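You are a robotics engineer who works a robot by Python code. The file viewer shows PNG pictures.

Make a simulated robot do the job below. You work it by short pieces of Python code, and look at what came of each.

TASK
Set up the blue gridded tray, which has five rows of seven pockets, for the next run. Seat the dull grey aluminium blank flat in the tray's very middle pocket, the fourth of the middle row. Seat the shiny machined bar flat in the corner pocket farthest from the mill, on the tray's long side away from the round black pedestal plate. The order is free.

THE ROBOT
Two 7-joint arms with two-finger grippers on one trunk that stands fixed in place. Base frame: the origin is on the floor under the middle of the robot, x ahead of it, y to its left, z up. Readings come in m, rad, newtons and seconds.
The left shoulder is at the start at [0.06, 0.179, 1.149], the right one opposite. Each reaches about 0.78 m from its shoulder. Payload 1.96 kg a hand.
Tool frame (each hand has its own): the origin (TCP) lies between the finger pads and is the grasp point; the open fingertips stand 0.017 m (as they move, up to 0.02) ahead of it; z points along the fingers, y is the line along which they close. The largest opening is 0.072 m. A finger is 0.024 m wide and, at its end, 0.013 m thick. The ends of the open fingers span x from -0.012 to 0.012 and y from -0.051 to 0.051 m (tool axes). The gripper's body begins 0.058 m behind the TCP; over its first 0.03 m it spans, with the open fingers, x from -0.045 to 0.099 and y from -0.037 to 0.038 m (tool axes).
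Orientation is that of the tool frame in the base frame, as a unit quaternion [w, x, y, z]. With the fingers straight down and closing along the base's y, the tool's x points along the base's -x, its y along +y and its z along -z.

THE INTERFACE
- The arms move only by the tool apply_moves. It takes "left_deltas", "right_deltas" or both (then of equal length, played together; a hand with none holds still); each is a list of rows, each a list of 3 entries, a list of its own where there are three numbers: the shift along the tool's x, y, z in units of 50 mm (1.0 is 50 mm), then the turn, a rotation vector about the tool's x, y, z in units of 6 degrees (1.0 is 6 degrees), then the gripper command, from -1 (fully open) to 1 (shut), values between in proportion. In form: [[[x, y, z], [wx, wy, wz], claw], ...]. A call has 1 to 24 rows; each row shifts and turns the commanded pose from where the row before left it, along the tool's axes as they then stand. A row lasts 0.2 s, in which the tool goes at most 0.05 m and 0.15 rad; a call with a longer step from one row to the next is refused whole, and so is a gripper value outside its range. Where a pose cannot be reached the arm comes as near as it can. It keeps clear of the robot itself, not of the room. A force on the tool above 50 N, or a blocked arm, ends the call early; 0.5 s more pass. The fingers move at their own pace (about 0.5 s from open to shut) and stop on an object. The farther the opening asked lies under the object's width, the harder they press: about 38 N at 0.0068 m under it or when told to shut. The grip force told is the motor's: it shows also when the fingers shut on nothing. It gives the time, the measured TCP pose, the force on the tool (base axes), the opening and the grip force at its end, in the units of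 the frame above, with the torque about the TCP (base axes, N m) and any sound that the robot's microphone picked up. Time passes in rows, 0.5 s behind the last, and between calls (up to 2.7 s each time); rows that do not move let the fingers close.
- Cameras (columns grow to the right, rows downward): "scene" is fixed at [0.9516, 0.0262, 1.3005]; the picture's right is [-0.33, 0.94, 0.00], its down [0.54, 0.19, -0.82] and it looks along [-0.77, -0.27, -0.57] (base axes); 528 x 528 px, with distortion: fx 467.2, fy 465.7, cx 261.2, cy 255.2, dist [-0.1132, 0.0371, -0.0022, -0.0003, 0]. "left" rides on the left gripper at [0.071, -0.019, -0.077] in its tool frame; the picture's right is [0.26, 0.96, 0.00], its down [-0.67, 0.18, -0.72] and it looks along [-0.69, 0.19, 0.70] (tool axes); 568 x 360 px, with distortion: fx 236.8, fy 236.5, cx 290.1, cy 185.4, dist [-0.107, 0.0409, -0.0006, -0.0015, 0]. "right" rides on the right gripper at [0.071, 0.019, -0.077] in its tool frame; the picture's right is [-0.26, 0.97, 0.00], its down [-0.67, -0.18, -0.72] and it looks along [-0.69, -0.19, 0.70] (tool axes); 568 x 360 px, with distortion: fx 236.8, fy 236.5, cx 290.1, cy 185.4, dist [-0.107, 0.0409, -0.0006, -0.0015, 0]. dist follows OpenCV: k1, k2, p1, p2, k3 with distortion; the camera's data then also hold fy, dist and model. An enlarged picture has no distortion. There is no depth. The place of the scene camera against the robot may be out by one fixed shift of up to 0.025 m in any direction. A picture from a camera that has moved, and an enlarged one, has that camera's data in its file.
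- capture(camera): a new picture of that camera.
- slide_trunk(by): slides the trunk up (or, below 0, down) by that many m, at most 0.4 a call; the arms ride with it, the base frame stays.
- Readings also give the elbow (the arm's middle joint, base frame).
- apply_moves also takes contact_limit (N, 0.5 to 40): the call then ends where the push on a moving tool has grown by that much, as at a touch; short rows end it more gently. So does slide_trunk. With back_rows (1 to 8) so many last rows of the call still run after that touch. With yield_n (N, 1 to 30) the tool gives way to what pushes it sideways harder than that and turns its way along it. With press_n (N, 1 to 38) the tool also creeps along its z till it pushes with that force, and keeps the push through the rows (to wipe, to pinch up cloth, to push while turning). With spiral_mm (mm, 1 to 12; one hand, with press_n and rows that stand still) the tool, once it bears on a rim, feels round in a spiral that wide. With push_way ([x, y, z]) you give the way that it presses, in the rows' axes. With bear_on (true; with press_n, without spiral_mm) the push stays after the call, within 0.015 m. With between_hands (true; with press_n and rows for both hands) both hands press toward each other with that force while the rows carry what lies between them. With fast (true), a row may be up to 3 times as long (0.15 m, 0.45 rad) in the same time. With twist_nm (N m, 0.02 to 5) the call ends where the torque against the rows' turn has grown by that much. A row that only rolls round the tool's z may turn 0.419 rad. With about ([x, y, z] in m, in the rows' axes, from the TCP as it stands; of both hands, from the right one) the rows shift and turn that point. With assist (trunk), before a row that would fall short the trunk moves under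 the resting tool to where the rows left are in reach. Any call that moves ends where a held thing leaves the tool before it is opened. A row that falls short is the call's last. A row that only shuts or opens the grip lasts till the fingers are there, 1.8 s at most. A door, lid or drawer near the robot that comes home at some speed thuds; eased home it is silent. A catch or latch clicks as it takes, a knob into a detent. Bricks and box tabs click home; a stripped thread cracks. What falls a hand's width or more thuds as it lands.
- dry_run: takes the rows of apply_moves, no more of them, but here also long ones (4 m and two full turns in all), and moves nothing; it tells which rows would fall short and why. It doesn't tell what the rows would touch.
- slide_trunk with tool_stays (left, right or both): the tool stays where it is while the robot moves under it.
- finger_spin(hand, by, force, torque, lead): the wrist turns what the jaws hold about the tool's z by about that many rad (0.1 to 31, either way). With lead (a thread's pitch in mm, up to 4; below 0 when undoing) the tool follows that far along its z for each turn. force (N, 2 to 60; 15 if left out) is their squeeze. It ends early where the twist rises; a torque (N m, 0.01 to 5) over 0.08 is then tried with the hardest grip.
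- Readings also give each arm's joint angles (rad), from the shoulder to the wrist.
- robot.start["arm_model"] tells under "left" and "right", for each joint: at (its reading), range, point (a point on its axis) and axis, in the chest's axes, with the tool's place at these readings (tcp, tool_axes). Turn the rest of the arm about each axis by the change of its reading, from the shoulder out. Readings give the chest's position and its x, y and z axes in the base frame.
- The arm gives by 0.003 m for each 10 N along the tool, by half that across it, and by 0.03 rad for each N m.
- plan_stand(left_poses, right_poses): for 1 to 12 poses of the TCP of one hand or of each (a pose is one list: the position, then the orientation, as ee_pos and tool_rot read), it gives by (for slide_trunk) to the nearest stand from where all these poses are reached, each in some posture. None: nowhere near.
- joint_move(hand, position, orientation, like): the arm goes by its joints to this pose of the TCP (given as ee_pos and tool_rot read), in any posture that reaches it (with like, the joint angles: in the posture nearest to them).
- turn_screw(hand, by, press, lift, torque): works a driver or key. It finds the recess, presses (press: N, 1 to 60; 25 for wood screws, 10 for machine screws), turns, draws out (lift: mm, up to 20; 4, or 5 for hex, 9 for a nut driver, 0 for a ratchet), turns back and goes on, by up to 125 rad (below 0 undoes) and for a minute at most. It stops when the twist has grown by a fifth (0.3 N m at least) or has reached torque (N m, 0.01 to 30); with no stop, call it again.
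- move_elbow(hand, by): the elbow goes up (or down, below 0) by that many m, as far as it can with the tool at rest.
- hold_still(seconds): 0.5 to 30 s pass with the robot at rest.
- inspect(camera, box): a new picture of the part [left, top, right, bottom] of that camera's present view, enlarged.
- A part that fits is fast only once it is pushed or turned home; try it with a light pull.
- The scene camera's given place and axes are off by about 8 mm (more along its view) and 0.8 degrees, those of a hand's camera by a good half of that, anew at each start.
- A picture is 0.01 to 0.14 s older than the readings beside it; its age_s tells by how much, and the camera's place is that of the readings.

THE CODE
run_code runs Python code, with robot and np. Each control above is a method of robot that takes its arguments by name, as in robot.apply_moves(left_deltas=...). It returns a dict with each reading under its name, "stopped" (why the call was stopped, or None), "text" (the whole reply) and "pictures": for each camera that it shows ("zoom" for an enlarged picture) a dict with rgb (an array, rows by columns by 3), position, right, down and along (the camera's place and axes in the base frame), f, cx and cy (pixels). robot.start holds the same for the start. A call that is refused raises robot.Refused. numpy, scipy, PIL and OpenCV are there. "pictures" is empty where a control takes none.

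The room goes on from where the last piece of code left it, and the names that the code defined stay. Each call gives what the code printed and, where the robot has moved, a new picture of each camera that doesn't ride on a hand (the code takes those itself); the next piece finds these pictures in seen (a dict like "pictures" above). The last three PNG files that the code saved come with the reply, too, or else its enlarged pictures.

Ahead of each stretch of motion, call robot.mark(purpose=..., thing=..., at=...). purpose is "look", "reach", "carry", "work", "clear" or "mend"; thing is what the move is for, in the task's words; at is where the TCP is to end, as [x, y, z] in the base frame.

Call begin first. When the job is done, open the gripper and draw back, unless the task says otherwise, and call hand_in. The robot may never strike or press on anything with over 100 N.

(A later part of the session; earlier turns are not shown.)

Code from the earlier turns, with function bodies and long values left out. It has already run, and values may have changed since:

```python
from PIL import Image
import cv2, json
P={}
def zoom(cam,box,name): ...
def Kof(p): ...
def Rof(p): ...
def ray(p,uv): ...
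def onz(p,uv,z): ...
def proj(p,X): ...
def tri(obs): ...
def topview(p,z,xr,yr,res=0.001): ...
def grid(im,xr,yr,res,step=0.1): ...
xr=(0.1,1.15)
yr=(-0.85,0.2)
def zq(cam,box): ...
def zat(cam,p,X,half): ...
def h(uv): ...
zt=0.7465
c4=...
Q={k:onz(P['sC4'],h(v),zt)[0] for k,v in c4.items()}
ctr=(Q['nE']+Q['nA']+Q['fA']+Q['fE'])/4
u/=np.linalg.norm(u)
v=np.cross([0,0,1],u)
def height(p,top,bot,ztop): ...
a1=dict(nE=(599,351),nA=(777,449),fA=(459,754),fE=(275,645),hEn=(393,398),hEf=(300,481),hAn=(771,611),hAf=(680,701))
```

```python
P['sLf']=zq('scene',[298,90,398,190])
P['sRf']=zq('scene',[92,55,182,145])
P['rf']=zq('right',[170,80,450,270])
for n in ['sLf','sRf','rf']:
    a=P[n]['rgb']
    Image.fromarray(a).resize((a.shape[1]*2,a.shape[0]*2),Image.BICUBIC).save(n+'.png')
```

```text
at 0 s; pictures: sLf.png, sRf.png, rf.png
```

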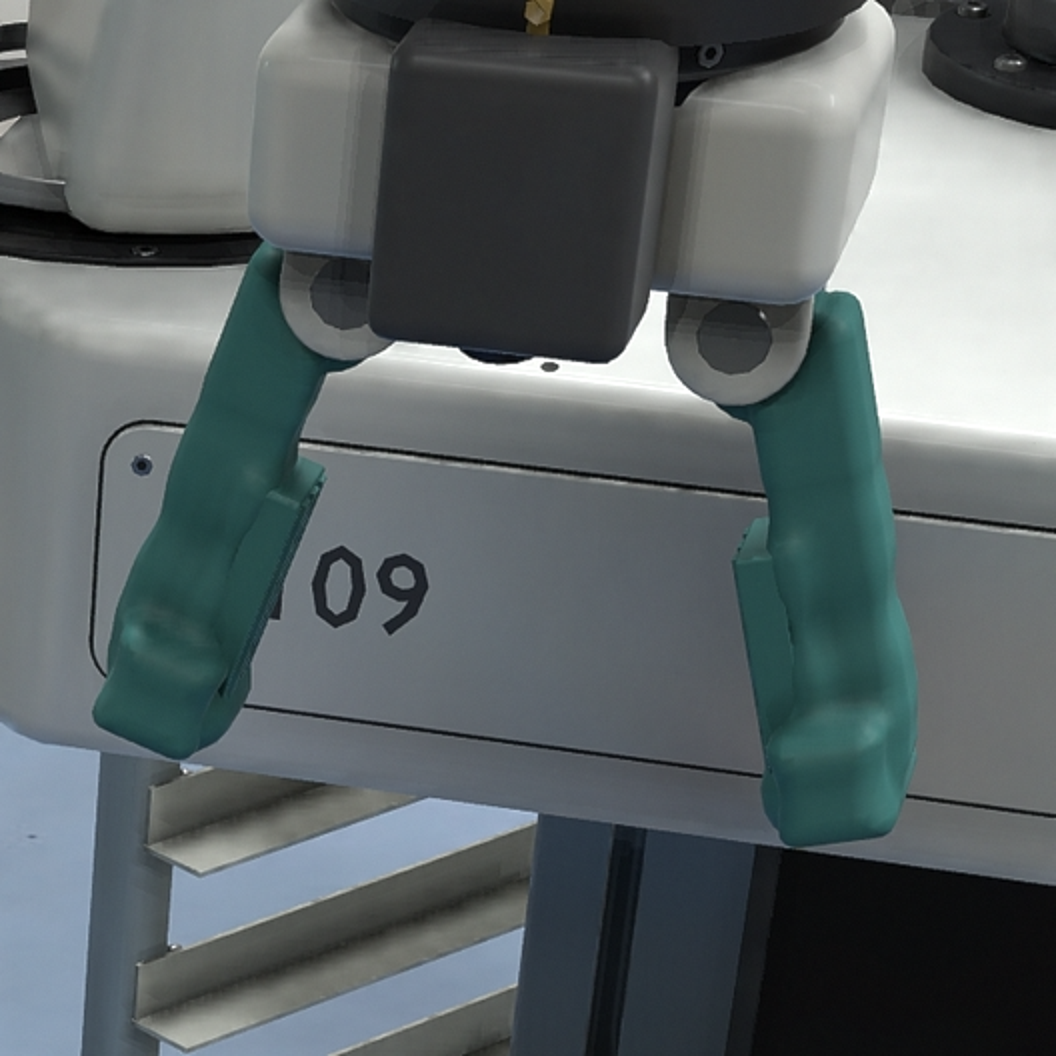

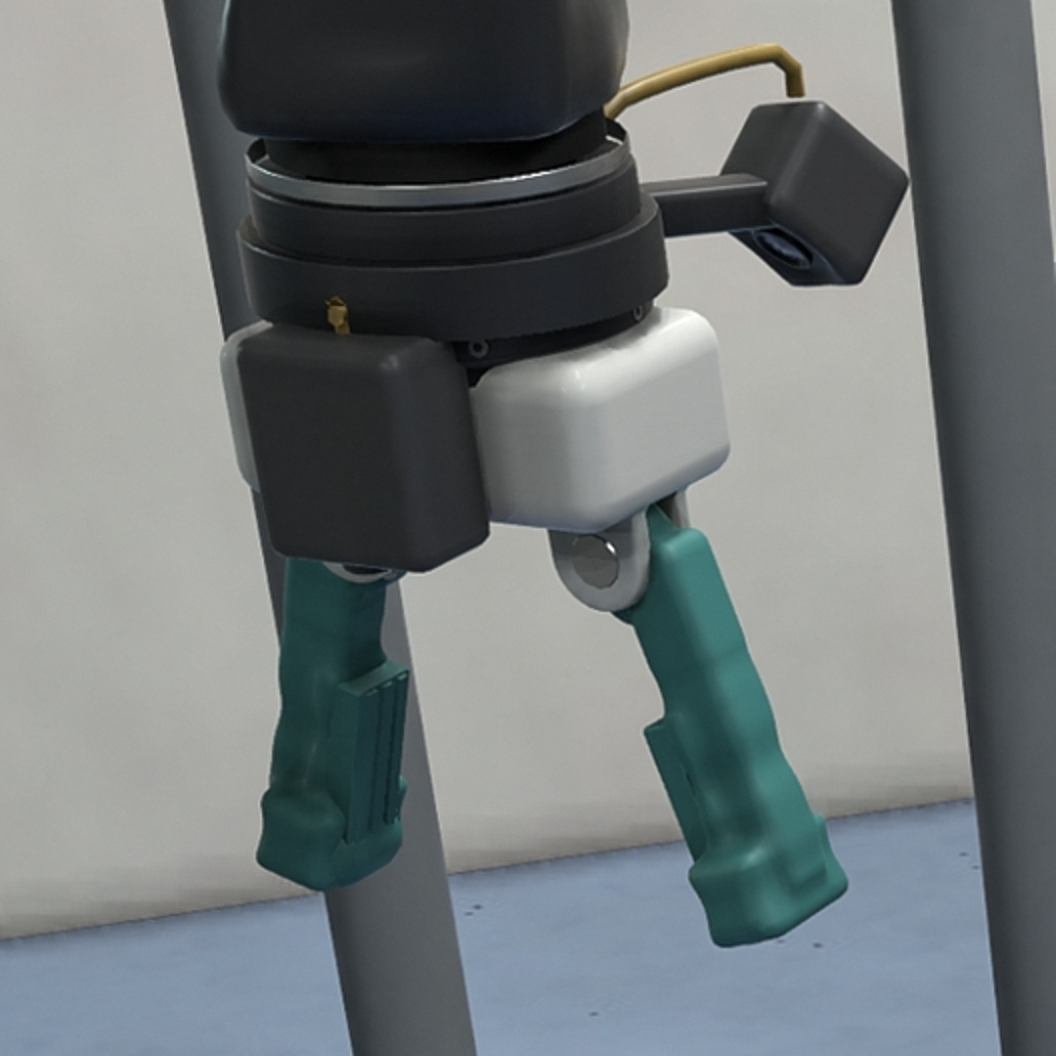

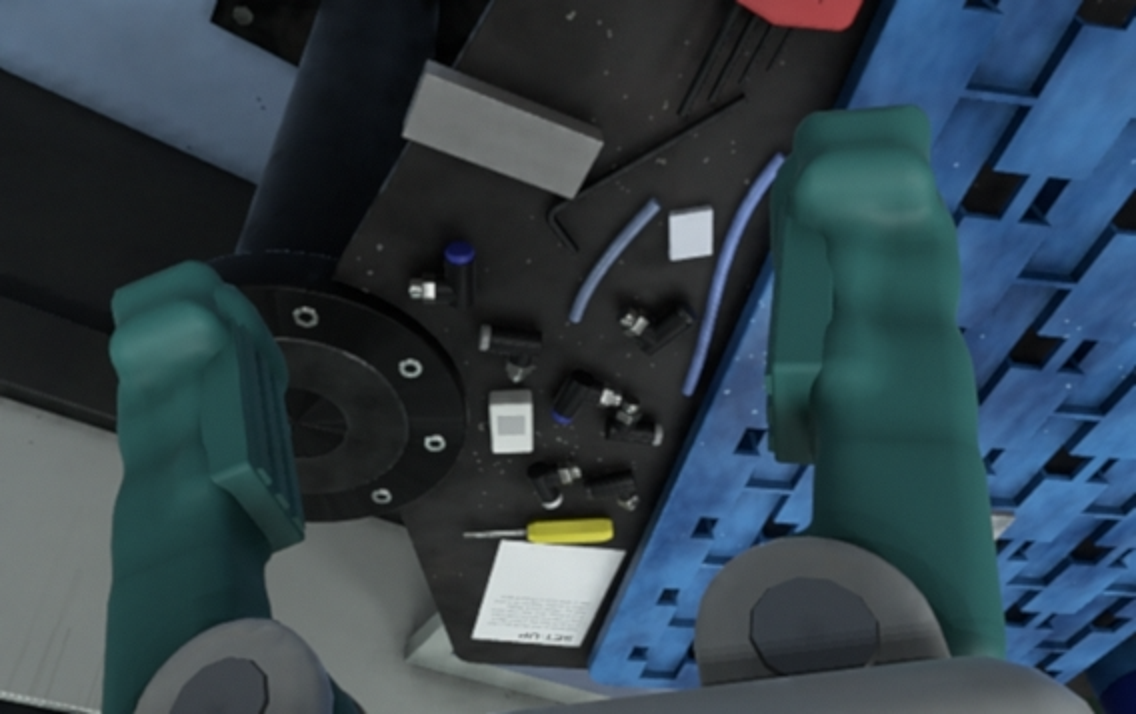

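```python
from scipy.spatial.transform import Rotation as Rot, Slerp
from scipy.optimize import least_squares
from scipy.ndimage import map_coordinates, gaussian_filter
def q2R(q): return Rot.from_quat([q[1],q[2],q[3],q[0]]).as_matrix()
def R2q(R):
    q=Rot.from_matrix(R).as_quat(); return [q[3],q[0],q[1],q[2]]
def rv(v): return Rot.from_rotvec(v).as_matrix()
def Rz(a): return rv([0,0,a])
# parameters: name -> [value array, prior mean, prior sigma]
PAR={}
def addpar(n,v,s,m=None):
    v=np.atleast_1d(np.array(v,float)); PAR[n]=[v.copy(), v.copy() if m is None else np.array(m,float), np.ones(len(v))*s]
d2r=np.pi/180
addpar('scene',np.zeros(6),np.array([.012,.012,.014,.6*d2r,.6*d2r,.6*d2r]))
addpar('left',np.zeros(6),np.array([.003,.003,.004,.35*d2r,.35*d2r,.35*d2r]))
addpar('right',np.zeros(6),np.array([.003,.003,.004,.35*d2r,.35*d2r,.35*d2r]))
addpar('tray',[0.5634,-0.2798,0.7465,-22.57*d2r],np.array([.05,.05,.05,.1]))
addpar('dims',[0.0819,0.0316,0.0853,0.0744,0.0236,0.0331,0.008],0.003) # L W pu pv hl hw depth
addpar('bar',[0.0856,0.0,0.0],np.array([.003,.003,.03]))  # in tray frame u,v,yaw
addpar('bardim',[0.080,0.0295,0.012],0.002)
addpar('blank',[0.279,-0.532,0.739,52.5*d2r],np.array([.05,.05,.05,.2]))
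addpar('blankdim',[0.080,0.0295,0.012],0.002)
def val(): return {k:v[0] for k,v in PAR.items()}
VIEWS={}
def addview(name,p,cam,stop):
    VIEWS[name]=dict(p=p,cam=cam,stop=stop)
    if cam!='scene' and stop not in PAR: addpar(stop,np.zeros(6),np.array([.0003]*3+[.1*d2r]*3))
def campose(V,vw):
    p=vw['p']; R=vw.setdefault('R0',Rof(p)); c=V[vw['cam']].copy()
    if vw['cam']!='scene': c=c+V[vw['stop']]
    return np.array(p['position'])+R@c[:3], R@rv(c[3:])
def vproj(V,vw,X):
    t,R=campose(V,vw); p=vw['p']
    c=(np.asarray(X).reshape(-1,3)-t)@R
    z=np.where(c[:,2]>1e-3,c[:,2],np.nan)
    x=c[:,0]/z;y=c[:,1]/z
    if 'dist' in p:
        k1,k2,p1,p2,k3=p['dist'];r2=x*x+y*y;rad=1+k1*r2+k2*r2*r2
        x,y=x*rad+2*p1*x*y+p2*(r2+2*x*x), y*rad+p1*(r2+2*y*y)+2*p2*x*y
    return np.c_[p['f']*x+p['cx'],p.get('fy',p['f'])*y+p['cy']]
def corr(name,V=None):
    V=V or val(); vw=VIEWS[name]; t,R=campose(V,vw); q=dict(vw['p']); q.update(position=t,right=R[:,0],down=R[:,1],along=R[:,2]); return q
def trayT(V): return V['tray'][:3],Rz(V['tray'][3])
# model points: coefficient rows. tray: [i,j,aL,aW,ahl,ahw,adepth]
def traypts(V,C):
    L,W,pu,pv,hl,hw,dp=V['dims'];C=np.asarray(C,float).reshape(-1,7)
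    loc=np.c_[C[:,0]*pu+C[:,2]*L/2+C[:,4]*hl/2, C[:,1]*pv+C[:,3]*W/2+C[:,5]*hw, -C[:,6]*dp]
    t,R=trayT(V); return loc@R.T+t
def bodyT(V,obj,vw=None):
    if obj=='bar':
        t,R=trayT(V); b=V['bar']; return t+R@[b[0],b[1],V['bardim'][2]-V['dims'][6]],R@Rz(b[2]),V['bardim']
    if obj=='blank': return V['blank'][:3],Rz(V['blank'][3]),V['blankdim']
    return EXTRA[obj](V,vw)
EXTRA={}
def boxpts(V,obj,C,vw=None):
    t,R,d=bodyT(V,obj,vw);C=np.asarray(C,float).reshape(-1,3)
    return (C*[d[0]/2,d[1]/2,-d[2]])@R.T+t
def mpts(V,obj,C,vw=None): return traypts(V,C) if obj=='tray' else boxpts(V,obj,C,vw)
PTS=[] # (view,obj,C,uv,sig)
EDG={} # (view,obj)-> (C,uv,n,sig)
def solve(free=None,verbose=True):
    names=[k for k in PAR if free is None or k in free]
    x0=np.concatenate([PAR[k][0] for k in names]); m=np.concatenate([PAR[k][1] for k in names]); s=np.concatenate([PAR[k][2] for k in names])
    def un(x):
        V=val();i=0
        for k in names: n=len(PAR[k][0]);V[k]=x[i:i+n];i+=n
        return V
    def rob(r): return np.sign(r)*np.sqrt(2*np.log1p(r*r/2)) 
    def f(y):
        x=m+y*s;V=un(x);out=[y]
        for vn,obj,C,uv,sg in PTS:
            vw=VIEWS[vn]; out.append(((vproj(V,vw,mpts(V,obj,C,vw))-uv)/sg).ravel())
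        for (vn,obj),(C,uv,n,sg,w) in EDG.items():
            if len(C)==0: continue
            vw=VIEWS[vn]; out.append(w*rob(((vproj(V,vw,mpts(V,obj,C,vw))-uv)*n).sum(1)/sg))
        for g in MORE: out.append(np.ravel(g(V)))
        return np.nan_to_num(np.concatenate(out))
    r=least_squares(f,(x0-m)/s,method='trf',max_nfev=25,diff_step=None)
    V=un(m+r.x*s)
    cov=np.linalg.inv(r.jac.T@r.jac); sd=np.sqrt(np.diag(cov))*s;i=0
    for k in names:
        n=len(PAR[k][0]);PAR[k][0]=V[k].copy()
        if verbose and not k.startswith('st'): print(k,np.round(V[k],5),'+-',np.round(sd[i:i+n],5))
        i+=n
    return r
MORE=[]
for n in ['zbar','zblank','zcorner','sC4','sC5','sA1','scene0']: addview(n,P[n],'scene',None)
for n in ['zlbar','zlcorner','left0']: addview(n,P[n],'left','stL0')
for n in ['zrblank','right0']: addview(n,P[n],'right','stR0')
def pk(i,j,a,b): return [i,j,a,b,0,0,0]
PTS.append(('sC4','tray',[pk(0,0,-1,-1),pk(0,0,-1,1),pk(0,0,1,1),pk(0,0,1,-1)],h([c4['nE'],c4['nA'],c4['fA'],c4['fE']]),1.))
PTS.append(('sA1','tray',[pk(-3,2,-1,-1),pk(-3,2,-1,1),pk(-3,2,1,1),pk(-3,2,1,-1)],h([a1['nE'],a1['nA'],a1['fA'],a1['fE']]),1.))
PTS.append(('zlcorner','tray',[pk(-3,2,-1,-1),pk(-3,2,-1,1),pk(-3,2,1,1),pk(-3,2,1,-1)],np.array([(272,120),(326,171),(215,318),(162,280)]),1.))
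BC=[[-1,-1,0],[-1,1,0],[1,1,0],[1,-1,0]]
PTS.append(('sC5','bar',BC,h([(750,288),(881,409),(331,819),(202,677)]),1.))
PTS.append(('zlbar','bar',BC,np.array([(243,121),(311,152),(271,253),(208,226)]),1.))
PTS.append(('zblank','blank',[[-1,1,0],[1,1,0],[1,-1,0],[-1,-1,0]],np.array([(236,173),(309,272),(229,297),(161,195)]),1.))
PTS.append(('zrblank','blank',[[-1,1,0],[1,1,0],[1,-1,0],[-1,-1,0]],np.array([(177,106),(368,180),(336,241),(153,173)]),1.))
r=solve(); print(r.cost)
# tray edges
TE=[]
for sv in (1,-1):
    for su in (1,-1):
        TE.append(([su,sv,0,0,0],[0,sv,su,0,0],(0,sv)))      # long side halves
        TE.append(([0,sv,su,0,0],[0,0,su,sv,0],(su,0)))      # notch sides
    TE.append(([0,0,-1,sv,0],[0,0,1,sv,0],(0,sv)))           # notch back
for su in (1,-1): TE.append(([su,-1,0,0,0],[su,1,0,0,0],(su,0)))
def overlay(name,objs=('tray','bar','blank'),sc=2,fn=None,pts=True):
    V=val();vw=VIEWS[name];a=vw['p']['rgb'];im=cv2.resize(np.ascontiguousarray(a),None,fx=sc,fy=sc,interpolation=cv2.INTER_CUBIC)
    def ln(X,col):
        uv=(vproj(V,vw,X)+.5)*sc-.5
        if np.all(np.isfinite(uv)) and np.abs(uv).max()<5000: cv2.polylines(im,[np.round(uv*16).astype(np.int32)],False,col,1,cv2.LINE_AA,4)
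    ts=np.linspace(0,1,5)[:,None]
    for obj in objs:
        if obj=='tray':
            for i in range(-3,4):
                for j in range(-2,3):
                    for a,b,n in TE: ln(traypts(V,np.array([i,j]+a)*(1-ts)+np.array([i,j]+b)*ts),(255,255,0))
        else:
            for k in range(4):
                a=np.array(BC[k]);b=np.array(BC[(k+1)%4]);dz=np.array([0,0,1])
                ln(boxpts(V,obj,a*(1-ts)+b*ts,vw),(255,0,0)); ln(boxpts(V,obj,a*(1-ts)+b*ts+dz,vw),(255,120,0)); ln(boxpts(V,obj,a+dz*ts,vw),(255,120,0))
    if pts:
        for obj in objs:
            if (name,obj) in EDG:
                for q in EDG[(name,obj)][1]: cv2.circle(im,tuple(np.round(((q+.5)*sc-.5)*16).astype(int).tolist()),24,(0,255,0),-1,cv2.LINE_AA,4)
    Image.fromarray(im).save(fn or 'ov_'+name+'.png')
for n in ['scene0','left0','right0']: overlay(n)
```

```text
scene [ 0.0103 -0.0035 -0.0089  0.007  -0.0023 -0.0064] +- [0.0051 0.0054 0.0067 0.0039 0.0048 0.004 ]
left [-0.0017 -0.0001  0.0001 -0.0036 -0.0051 -0.0024] +- [0.0026 0.0029 0.0034 0.0052 0.0047 0.0047]
right [ 0.0008 -0.0007 -0.0003  0.0016 -0.0003  0.0006] +- [0.0028 0.0028 0.0034 0.0057 0.0056 0.0051]
tray [ 0.5626 -0.2693  0.7577 -0.3822] +- [0.004  0.0036 0.0051 0.0051]
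dims [0.0822 0.0316 0.0854 0.0746 0.0236 0.0331 0.0076] +- [0.0008 0.0004 0.0009 0.0008 0.003  0.003  0.0019]
bar [0.0859 0.0006 0.0009] +- [0.0009 0.0009 0.0037]
bardim [0.0801 0.0295 0.0122] +- [0.0008 0.0004 0.0017]
blank [ 0.2735 -0.5294  0.7463  0.9166] +- [0.0037 0.0033 0.0042 0.0055]
blankdim [0.0805 0.0297 0.012 ] +- [0.0008 0.0004 0.002 ]
6.094635639864217
at 0 s; pictures: ov_scene0.png, ov_left0.png, ov_right0.png
```

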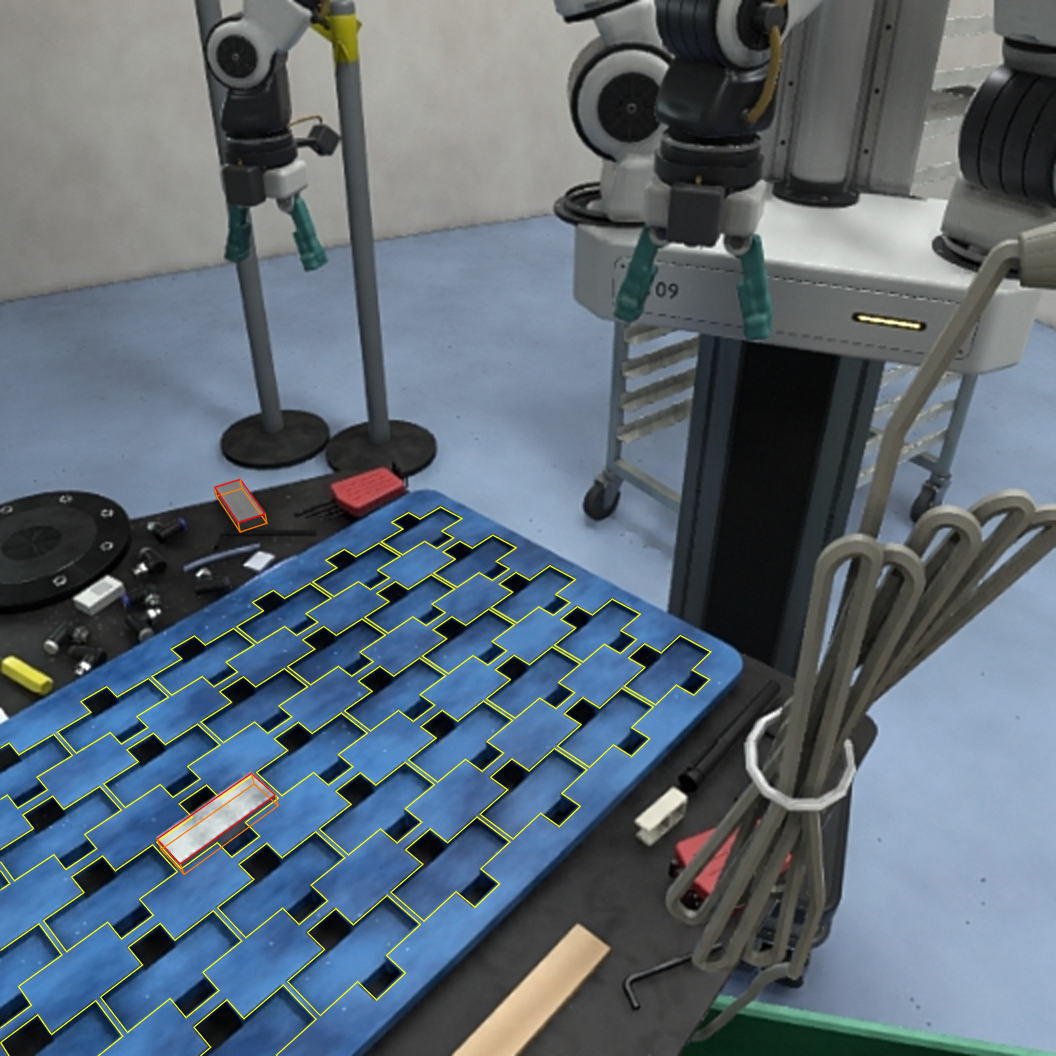

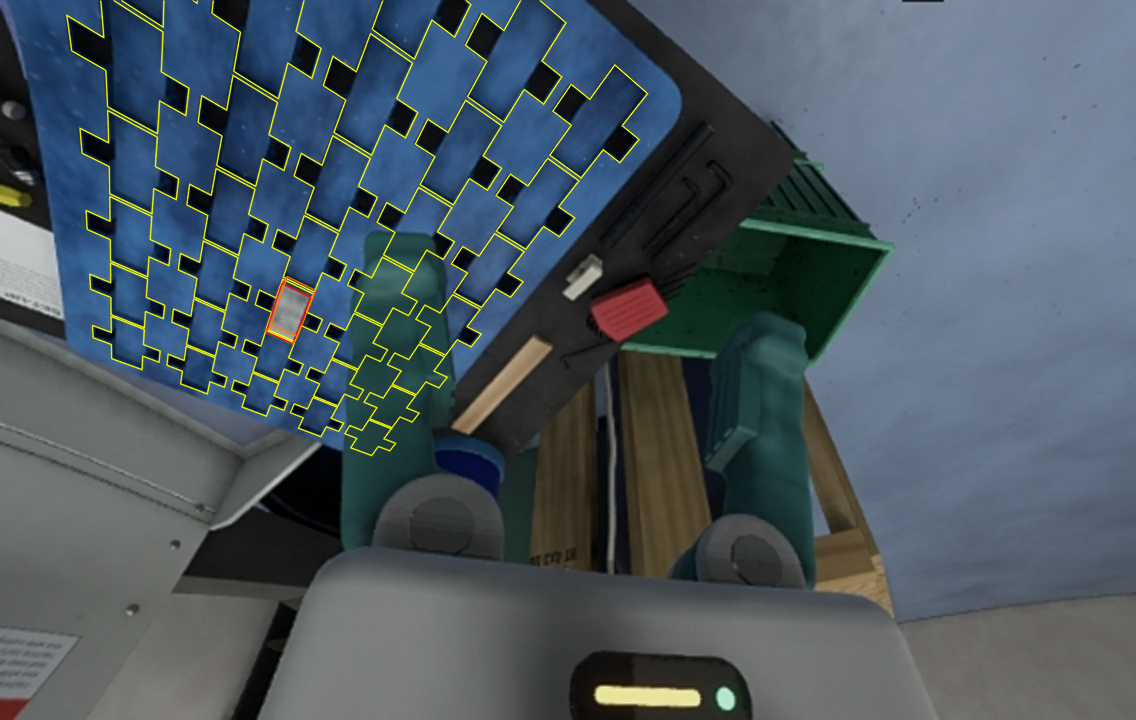

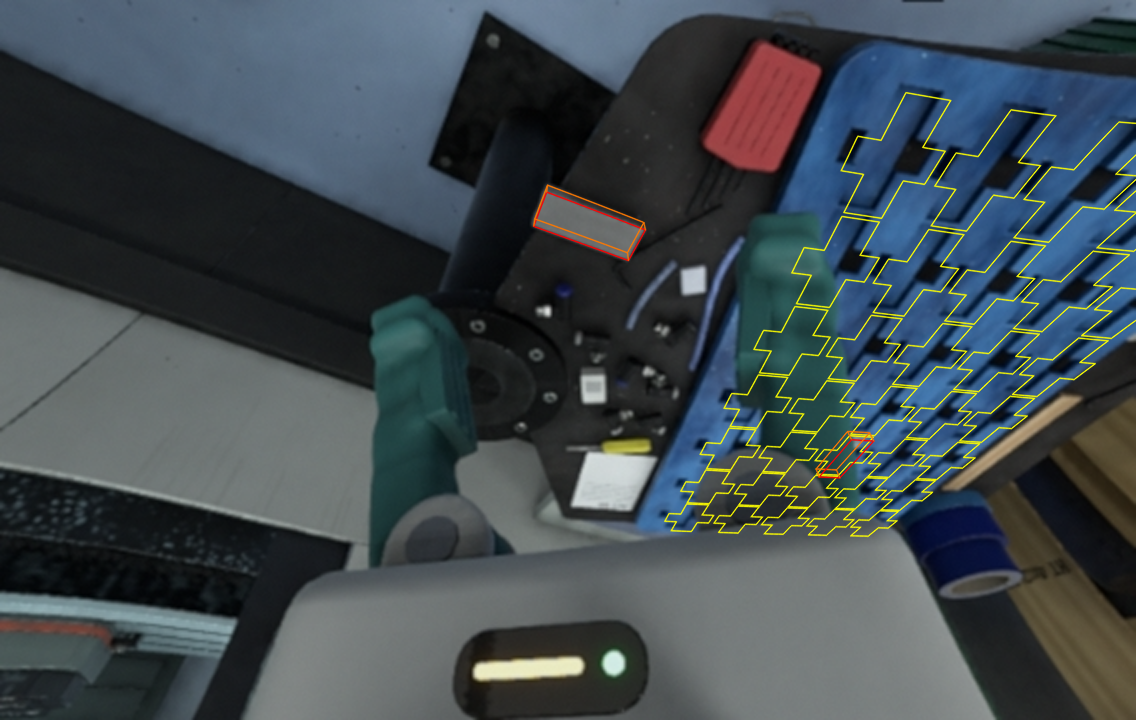

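```python
def sample(img,uv):
    return np.stack([map_coordinates(img[...,c],[uv[...,1],uv[...,0]],order=1,mode='nearest') for c in range(3)],-1)
def blue(c): return (c[...,2]>c[...,0]*1.45)&(c[...,2]>c[...,1]*1.15)&(c[...,2]>55)
def getimg(vw):
    if 'g' not in vw: vw['g']=gaussian_filter(vw['p']['rgb'].astype(float),(0.7,0.7,0))
    return vw['g']
def tray_edges(name,win=3.,thr=6.,sig=0.4,nmax=250,pockets=None):
    V=val();vw=VIEWS[name];img=getimg(vw);H,W=img.shape[:2]
    t,R=campose(V,vw);tt,Rt=trayT(V)
    C=[];D=[];N=[]
    for i in range(-3,4):
        for j in range(-2,3):
            if pockets is not None and (i,j) not in pockets: continue
            for a,b,n in TE:
                a=np.array([i,j]+a,float);b=np.array([i,j]+b,float)
                for s in (0.2,0.35,0.5,0.65,0.8):
                    C.append(a+(b-a)*s);D.append(a+(b-a)*(s+0.01));N.append([n[0],n[1],0])
    C=np.array(C);X=traypts(V,C);N=np.array(N,float)@Rt.T
    uv=vproj(V,vw,X);d=vproj(V,vw,traypts(V,D))-uv;o=vproj(V,vw,X+N*0.001)-uv
    n=np.c_[-d[:,1],d[:,0]];n/=np.linalg.norm(n,axis=1)[:,None];ppm=(n*o).sum(1);n*=np.sign(ppm)[:,None];ppm=np.abs(ppm)
    facing=((t-X)*N).sum(1)<0
    cc=(X-t)@R
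    ok=np.isfinite(uv).all(1)&(uv[:,0]>8)&(uv[:,0]<W-8)&(uv[:,1]>8)&(uv[:,1]<H-8)&(np.hypot(cc[:,0],cc[:,1])<1.5*cc[:,2])
    wall=np.abs(((vproj(V,vw,X+[0,0,-0.004])-uv)*n).sum(1))
    hole=(C[:,5]!=0)
    ok&=np.where(facing,(wall>2.5)|hole,hole&(np.abs(C[:,5])>0.75))&(ppm>0.55)
    C,uv,n,ppm=C[ok],uv[ok],n[ok],ppm[ok]
    if len(C)==0: EDG.pop((name,'tray'),None); return 0
    ss=np.arange(-win-2,win+2.01,0.25);tn=np.c_[-n[:,1],n[:,0]]
    pr=sum(sample(img,uv[:,None]+ss[None,:,None]*n[:,None]+k*tn[:,None]) for k in (-1,0,1))/3
    g=pr[...,1:].mean(-1);gr=(g[:,4:]-g[:,:-4]);sm=ss[2:-2]
    k=np.argmax(np.where(np.abs(sm)<=win,gr,-1e9),1);ii=np.arange(len(k))
    gm=gr[ii,k];a=gr[ii,k-2];b=gr[ii,k+2];off=sm[k]+0.5*0.5*(a-b)/(a-2*gm+b-1e-9)
    e=uv+off[:,None]*n
    ok=(gm>thr)&(gm>=a)&(gm>=b)&(np.abs(sm[k])<win)&blue(sample(img,e+2.0*n))
    ins=sample(img,e-2.0*n); ok&=~((ins[:,1]>ins[:,2]*0.93)&(ins[:,1]>45))
    C,e,n=C[ok],e[ok],n[ok]
    if len(C)>nmax:
        s=np.random.RandomState(0).choice(len(C),nmax,replace=False);C,e,n=C[s],e[s],n[s]
    if len(C)==0: EDG.pop((name,'tray'),None); return 0
    EDG[(name,'tray')]=(C,e,n,sig,min(1,np.sqrt(40/len(C))))
    return len(C)
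def resid(name,obj):
    if (name,obj) not in EDG: return None
    V=val();C,uv,n,sg,w=EDG[(name,obj)];vw=VIEWS[name]
    r=((vproj(V,vw,mpts(V,obj,C,vw))-uv)*n).sum(1);return len(r),round(float(np.median(r)),2),round(float(1.48*np.median(np.abs(r))),2)
PTS.append(('right0','tray',[pk(-3,-2,-1,-1),pk(-3,-2,-1,1),pk(-3,-1,-1,-1),pk(-3,-1,-1,1)],h([(897,85),(939,92),(1005,103),(1047,109)]),1.))
solve(verbose=False)
k=0
for X in [(0.27,-0.33),(0.33,-0.19),(0.45,-0.4),(0.55,-0.12),(0.72,-0.25),(0.62,-0.44)]:
    n='s%d'%k;k+=1;P[n]=zat('scene',corr('scene0'),[X[0],X[1],0.757],50);addview(n,P[n],'scene',None)
for X in [(0.42,-0.2),(0.48,-0.38),(0.52,-0.1),(0.75,-0.42)]:
    n='l%d'%k;k+=1;P[n]=zat('left',corr('left0'),[X[0],X[1],0.757],70);addview(n,P[n],'left','stL0')
for X in [(0.28,-0.28),(0.4,-0.2),(0.52,-0.17)]:
    n='r%d'%k;k+=1;P[n]=zat('right',corr('right0'),[X[0],X[1],0.757],65);addview(n,P[n],'right','stR0')
ZV=[n for n in VIEWS if n not in('scene0','left0','right0')]
for win in (6,3,2):
    for n in ZV: tray_edges(n,win=win,sig=max(0.4,win/6))
    solve(verbose=(win==2))
    if win==6: PTS[:]=[p for p in PTS if p[1]!='tray']
for n in ZV: print(n,resid(n,'tray'))
for n in ['sC4','l6','r10']: overlay(n)
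```

```text
scene [ 0.008  -0.0063 -0.0095  0.0036  0.0001 -0.0036] +- [0.0037 0.0035 0.0057 0.0001 0.0031 0.0021]
left [-0.0006 -0.002  -0.0001 -0.0045 -0.0105  0.0011] +- [0.0025 0.0023 0.0028 0.0017 0.003  0.0029]
right [0.0007 0.0014 0.0005 0.0006 0.0067 0.0011] +- [0.0026 0.0022 0.0028 0.0017 0.003  0.0029]
tray [ 0.5615 -0.272   0.7561 -0.3881] +- [0.0035 0.0025 0.0035 0.0037]
dims [0.0827 0.0318 0.0858 0.0748 0.0238 0.0333 0.0078] +- [0.0006 0.0002 0.0006 0.0005 0.0002 0.0002 0.0017]
bar [0.086  0.0005 0.0007] +- [0.0006 0.0002 0.0029]
bardim [0.0805 0.0296 0.0121] +- [0.0006 0.0003 0.0017]
blank [ 0.2759 -0.5273  0.7487  0.9159] +- [0.0027 0.0027 0.0035 0.005 ]
blankdim [0.0802 0.0296 0.012 ] +- [0.0006 0.0003 0.002 ]
zbar (206, -0.01, 0.06)
zblank (29, -0.11, 0.16)
zcorner (155, 0.02, 0.05)
sC4 (132, -0.03, 0.18)
sC5 (105, -0.06, 0.14)
sA1 (88, -0.04, 0.1)
zlbar (206, 0.03, 0.13)
zlcorner (74, 0.09, 0.14)
zrblank None
s0 (167, 0.01, 0.04)
s1 (204, 0.02, 0.05)
s2 (142, -0.0, 0.09)
s3 (150, 0.01, 0.05)
s4 (119, -0.05, 0.08)
s5 (136, 0.0, 0.06)
l6 (142, 0.03, 0.12)
l7 (146, -0.01, 0.16)
l8 (113, -0.01, 0.21)
l9 (250, -0.01, 0.14)
r10 (99, 0.1, 0.15)
r11 (224, 0.13, 0.2)
r12 (250, 0.04, 0.12)
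at 0 s; pictures: ov_sC4.png, ov_l6.png, ov_r10.png
```

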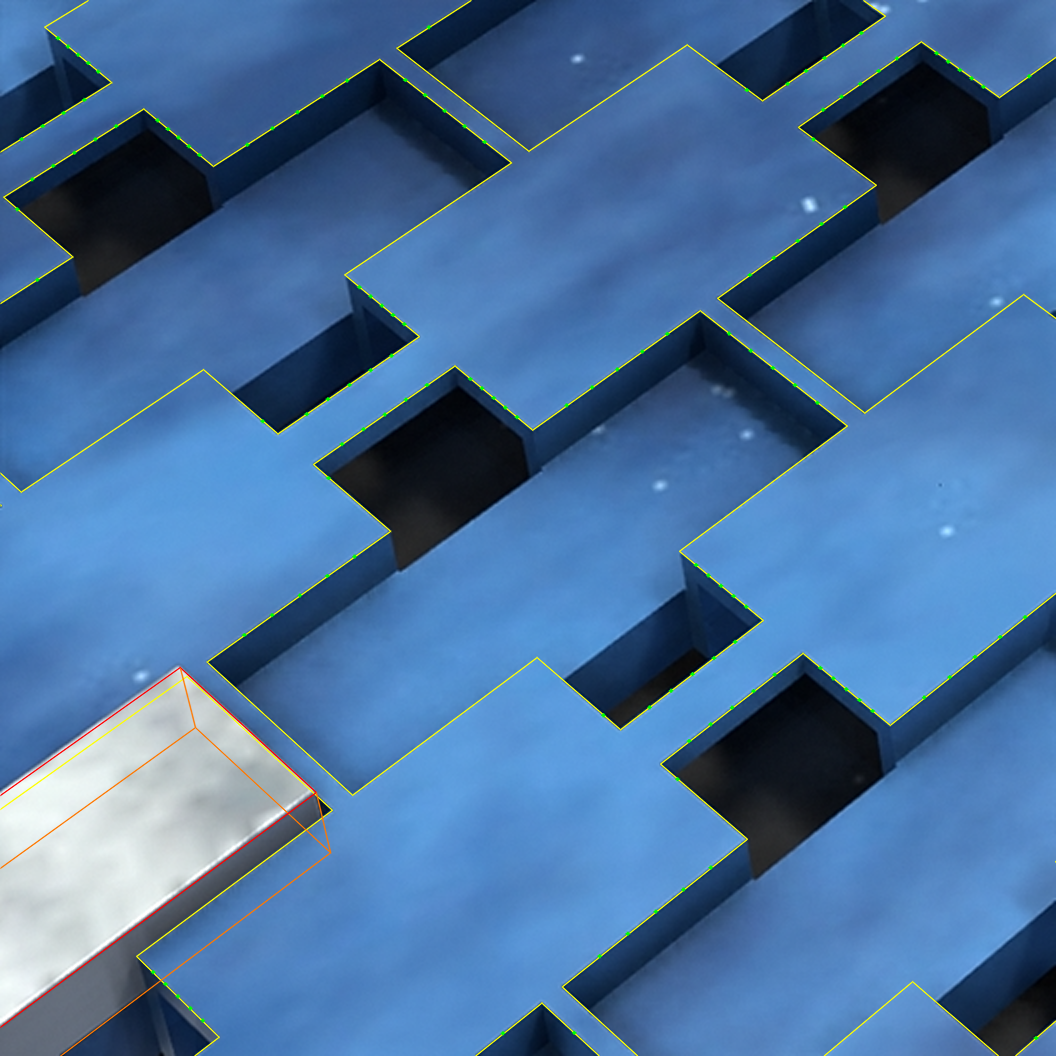

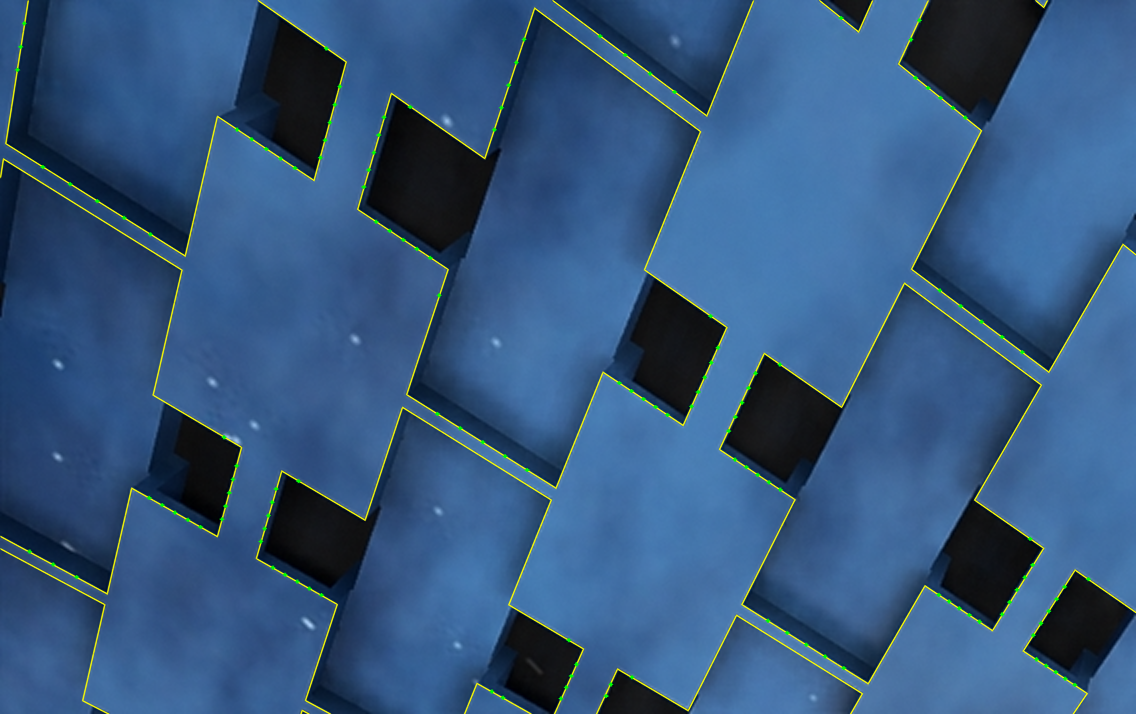

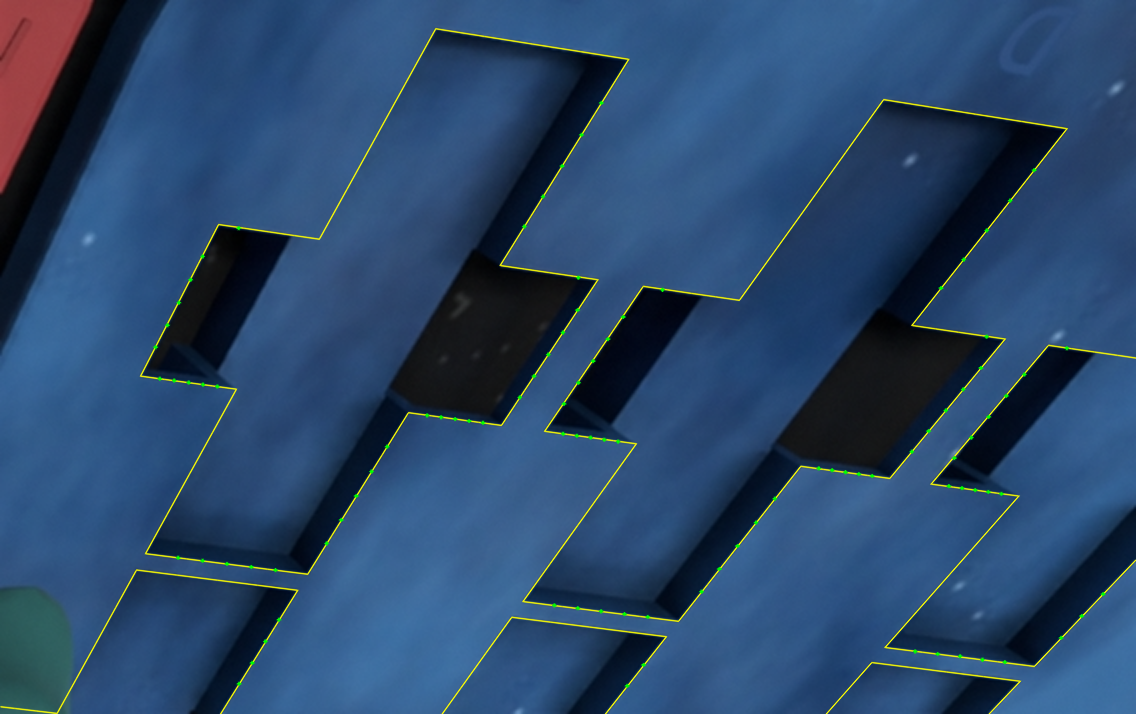

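```python
R0=np.diag([-1.,1,-1])
def ori(yaw,tilt): return Rz(yaw)@rv([0,-tilt,0])@R0
def claw(op): return float(np.clip(1-2*op/0.072,-1,1))
LAST=dict(robot.start)
def pose(hand,r=None):
    r=r or LAST; return np.array(r[hand+'_ee_pos']),q2R(r[hand+'_tool_rot'])
def rows_from(p,R,wps):
    rows=[]
    for (p1,R1,c) in wps:
        d=R.T@(np.array(p1)-p); w=Rot.from_matrix(R.T@R1).as_rotvec()
        rows.append([(d/0.05).tolist(),(w/(6*d2r)).tolist(),float(c)]); p=np.array(p1);R=R1
    return rows
def pocket(i,j,V=None):
    V=V or val(); return traypts(V,[i,j,0,0,0,0,0])[0]
V=val();ty=V['tray'][3]
def grasp(top,yaw,th,dz=0.009):
    # low finger corner dz under the part's top; dipped chord centred on the notch
    d=dz-0.004
    lowu=0.02*np.sin(th)-0.012*np.cos(th); lowz=-0.02*np.cos(th)-0.012*np.sin(th)
    cu=lowu+d*(1/np.tan(th)-np.tan(th))/2
    return np.array(top)+Rz(yaw)@[-cu,0,0]+[0,0,-dz-lowz], ori(yaw,th)
for th in (20,25,30):
    th*=d2r
    gb=grasp(V['blank'][:3],V['blank'][3],th); g4=grasp(pocket(0,0)+[0,0,.004],ty,th); g5=grasp(pocket(1,0)+[0,0,.004],ty,th); g1=grasp(pocket(-3,2)+[0,0,.004],ty,th)
    up=np.array([0,0,0.05])
    w=[(gb[0]+up,gb[1],0),(gb[0],gb[1],0),(gb[0]+up*1.5,gb[1],0),(g4[0]+up,g4[1],0),(g4[0],g4[1],0),(g4[0]+up*.6,g4[1],0),(g5[0]+up*.6,g5[1],0),(g5[0],g5[1],0),(g5[0]+up,g5[1],0),(g1[0]+up,g1[1],0),(g1[0],g1[1],0)]
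    r=robot.dry_run(right_deltas=rows_from(*pose('right'),w))
    print(th/d2r,gb[0],g4[0],g5[0],g1[0]);print(r['text'])
sc=corr('scene0')
for uv in [(137,219),(190,224)]: print('pole base',onz(sc,uv,0.0))
# chest front lower edge, cable depth test
for x in (0.1,0.13,0.16):
    v=ray(sc,(430,176))[0]; print('chest',sc['position']+v*(x-sc['position'][0])/v[0])
l0=corr('left0')
for uv in [(345,455),(400,380),(425,275),(510,125)]:
    v=ray(sc,uv)[0]
    print(uv,[(d,np.round(sc['position']+v*d,2).tolist(),np.round(proj(l0,sc['position']+v*d)[0]).tolist()) for d in (0.3,0.5,0.7)])
```

```text
20.0 [ 0.275  -0.5285  0.7626] [ 0.56   -0.2714  0.774 ] [ 0.6394 -0.3039  0.774 ] [ 0.3784 -0.0355  0.774 ]
right hand would fall short: row 10, 11 (row 10: the arm would meet the other arm; short by 0.206 m and 0.0 rad; another posture of the arm reaches the last pose; with assist the robot looks for a place from which the rows are in reach)
25.0 [ 0.2748 -0.5287  0.7629] [ 0.5598 -0.2713  0.7743] [ 0.6392 -0.3038  0.7743] [ 0.3782 -0.0354  0.7743]
right hand would fall short: row 10 (row 10: the arm would meet the other arm; short by 0.123 m and 0.0 rad; another posture of the arm reaches the last pose; with assist the robot looks for a place from which the rows are in reach)
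29.999999999999996 [ 0.2744 -0.5292  0.763 ] [ 0.5591 -0.271   0.7745] [ 0.6385 -0.3035  0.7745] [ 0.3775 -0.0352  0.7745]
right hand would fall short: row 10 (row 10: the arm would meet the other arm; short by 0.094 m and 0.0 rad; another posture of the arm reaches the last pose; with assist the robot looks for a place from which the rows are in reach)
pole base [[-0.9205 -1.3545  0.    ]]
pole base [[-0.9709 -1.0504  0.    ]]
chest [0.1    0.0713 0.941 ]
chest [0.13   0.0701 0.954 ]
chest [0.16   0.0688 0.967 ]
(345, 455) [(0.3, [0.79, 0.03, 1.06], [276.0, 346.0]), (0.5, [0.68, 0.03, 0.89], [289.0, 244.0]), (0.7, [0.58, 0.03, 0.72], [301.0, 153.0])]
(400, 380) [(0.3, [0.75, 0.05, 1.09], [292.0, 363.0]), (0.5, [0.62, 0.07, 0.94], [319.0, 254.0]), (0.7, [0.48, 0.08, 0.8], [344.0, 144.0])]
(425, 275) [(0.3, [0.71, 0.06, 1.14], [300.0, 398.0]), (0.5, [0.54, 0.07, 1.03], [344.0, 286.0]), (0.7, [0.38, 0.08, 0.91], [398.0, 136.0])]
(510, 125) [(0.3, [0.67, 0.08, 1.23], [337.0, 511.0]), (0.5, [0.48, 0.12, 1.17], [471.0, 459.0]), (0.7, [0.29, 0.15, 1.11], [1853.0, 477.0])]
at 0 s; pictures: scene
```

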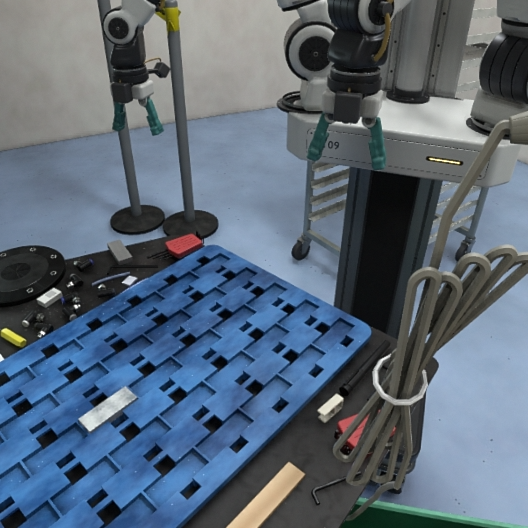

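```python
TH=25*d2r
def ease(t,a=0.3):
    t=np.asarray(t,float);vm=1/(1-a)
    return np.where(t<a,vm*t*t/(2*a),np.where(t>1-a,1-vm*(1-t)**2/(2*a),vm*(t-a/2)))
def path(ctrl,Ra,Rb,n,ca,cb,rot=(0,1),cl=(0,1),a=0.3):
    ctrl=np.array(ctrl,float);k=len(ctrl)-1
    from math import comb
    s=np.linspace(0,1,400);B=sum(comb(k,i)*(s**i*(1-s)**(k-i))[:,None]*ctrl[i] for i in range(k+1))
    L=np.r_[0,np.cumsum(np.linalg.norm(np.diff(B,axis=0),axis=1))]+1e-9*s;L/=L[-1]
    t=np.arange(1,n+1)/n;e=ease(t,a)
    pp=np.c_[[np.interp(e,L,B[:,i]) for i in range(3)]].T
    er=ease(np.clip((t-rot[0])/(rot[1]-rot[0]),0,1),0.25);ec=np.clip((t-cl[0])/(cl[1]-cl[0]),0,1)
    w=Rot.from_matrix(Ra.T@Rb).as_rotvec()
    return [(pp[i],Ra@rv(w*er[i]),ca+(cb-ca)*ec[i]) for i in range(n)]
def chk(rows):
    print('rows',len(rows),'max step',max(np.linalg.norm(r[0]) for r in rows)*0.05,'max turn',max(np.linalg.norm(r[1]) for r in rows)*6*d2r)
def go(**kw):
    global LAST
    r=robot.apply_moves(**kw); LAST=r; print(r['text']); return r
def err(hand,p,R):
    q,Q=pose(hand); print('pose err mm',np.round(1000*(q-p),2),'deg',np.round(Rot.from_matrix(Q@R.T).as_rotvec()/d2r,2))
V=val()
gb=grasp(V['blank'][:3],V['blank'][3],TH)
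p,R=pose('right');tgt=gb[0]+[0,0,0.045]
w=path([p,[tgt[0],tgt[1],0.93],tgt],R,gb[1],11,-1,claw(0.048),cl=(0.2,0.7))
rows=rows_from(p,R,w);chk(rows)
d=robot.dry_run(right_deltas=rows);print(d['text'])
if 'short' not in d['text']:
    robot.mark(purpose='reach',thing='dull grey aluminium blank',at=gb[0].tolist())
    r=go(right_deltas=rows);err('right',tgt,gb[1]);CMD=(tgt,gb[1])
    P['right1']=robot.capture(camera='right')['pictures']['right'];addview('right1',P['right1'],'right','stR1')
    overlay('right1')
```

```text
rows 11 max step 0.029822629095670763 max turn 0.12211087505245537
every row is in reach
time: 3.2
left_ee_pos: [0.3342, -0.0563, 1.0656]
left_tool_rot: [0.0, -0.001, 1.0, 0.0]
left_contact_force: [-0.4, -0.5, 0.1]
left_moment: [0.0, 0.01, -0.01]
left_opening: 0.072
left_finger_force: 0.1
left_joint angles: [-0.628, 0.194, 0.08, 1.993, -0.017, 0.956, 0.717]
left_elbow: [0.1265, 0.1257, 1.4051]
right_ee_pos: [0.2742, -0.5282, 0.8095]
right_tool_rot: [0.195, -0.429, 0.877, 0.094]
right_contact_force: [-0.6, -0.4, 0.9]
right_moment: [-0.01, 0.0, 0.0]
right_opening: 0.0477
right_finger_force: 0.1
right_joint angles: [1.457, 1.159, 0.347, 1.511, 0.054, 0.752, -2.227]
right_elbow: [0.0996, -0.4355, 1.2255]
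right joints allow a turn about the tool's z of: [5.76, -1.222]
trunk travel left (down, up): [-0.694, 0.296]
chest position: [0.0006, -0.0022, 1.1494]
chest axes: [[1.0, 0.0, -0.0008], [0.0, 1.0, 0.0019], [0.0008, -0.0019, 1.0]]
pose err mm [-0.63  0.47  1.65] deg [-0.08 -0.11 -0.37]
at 3 s; pictures: scene, ov_right1.png
```

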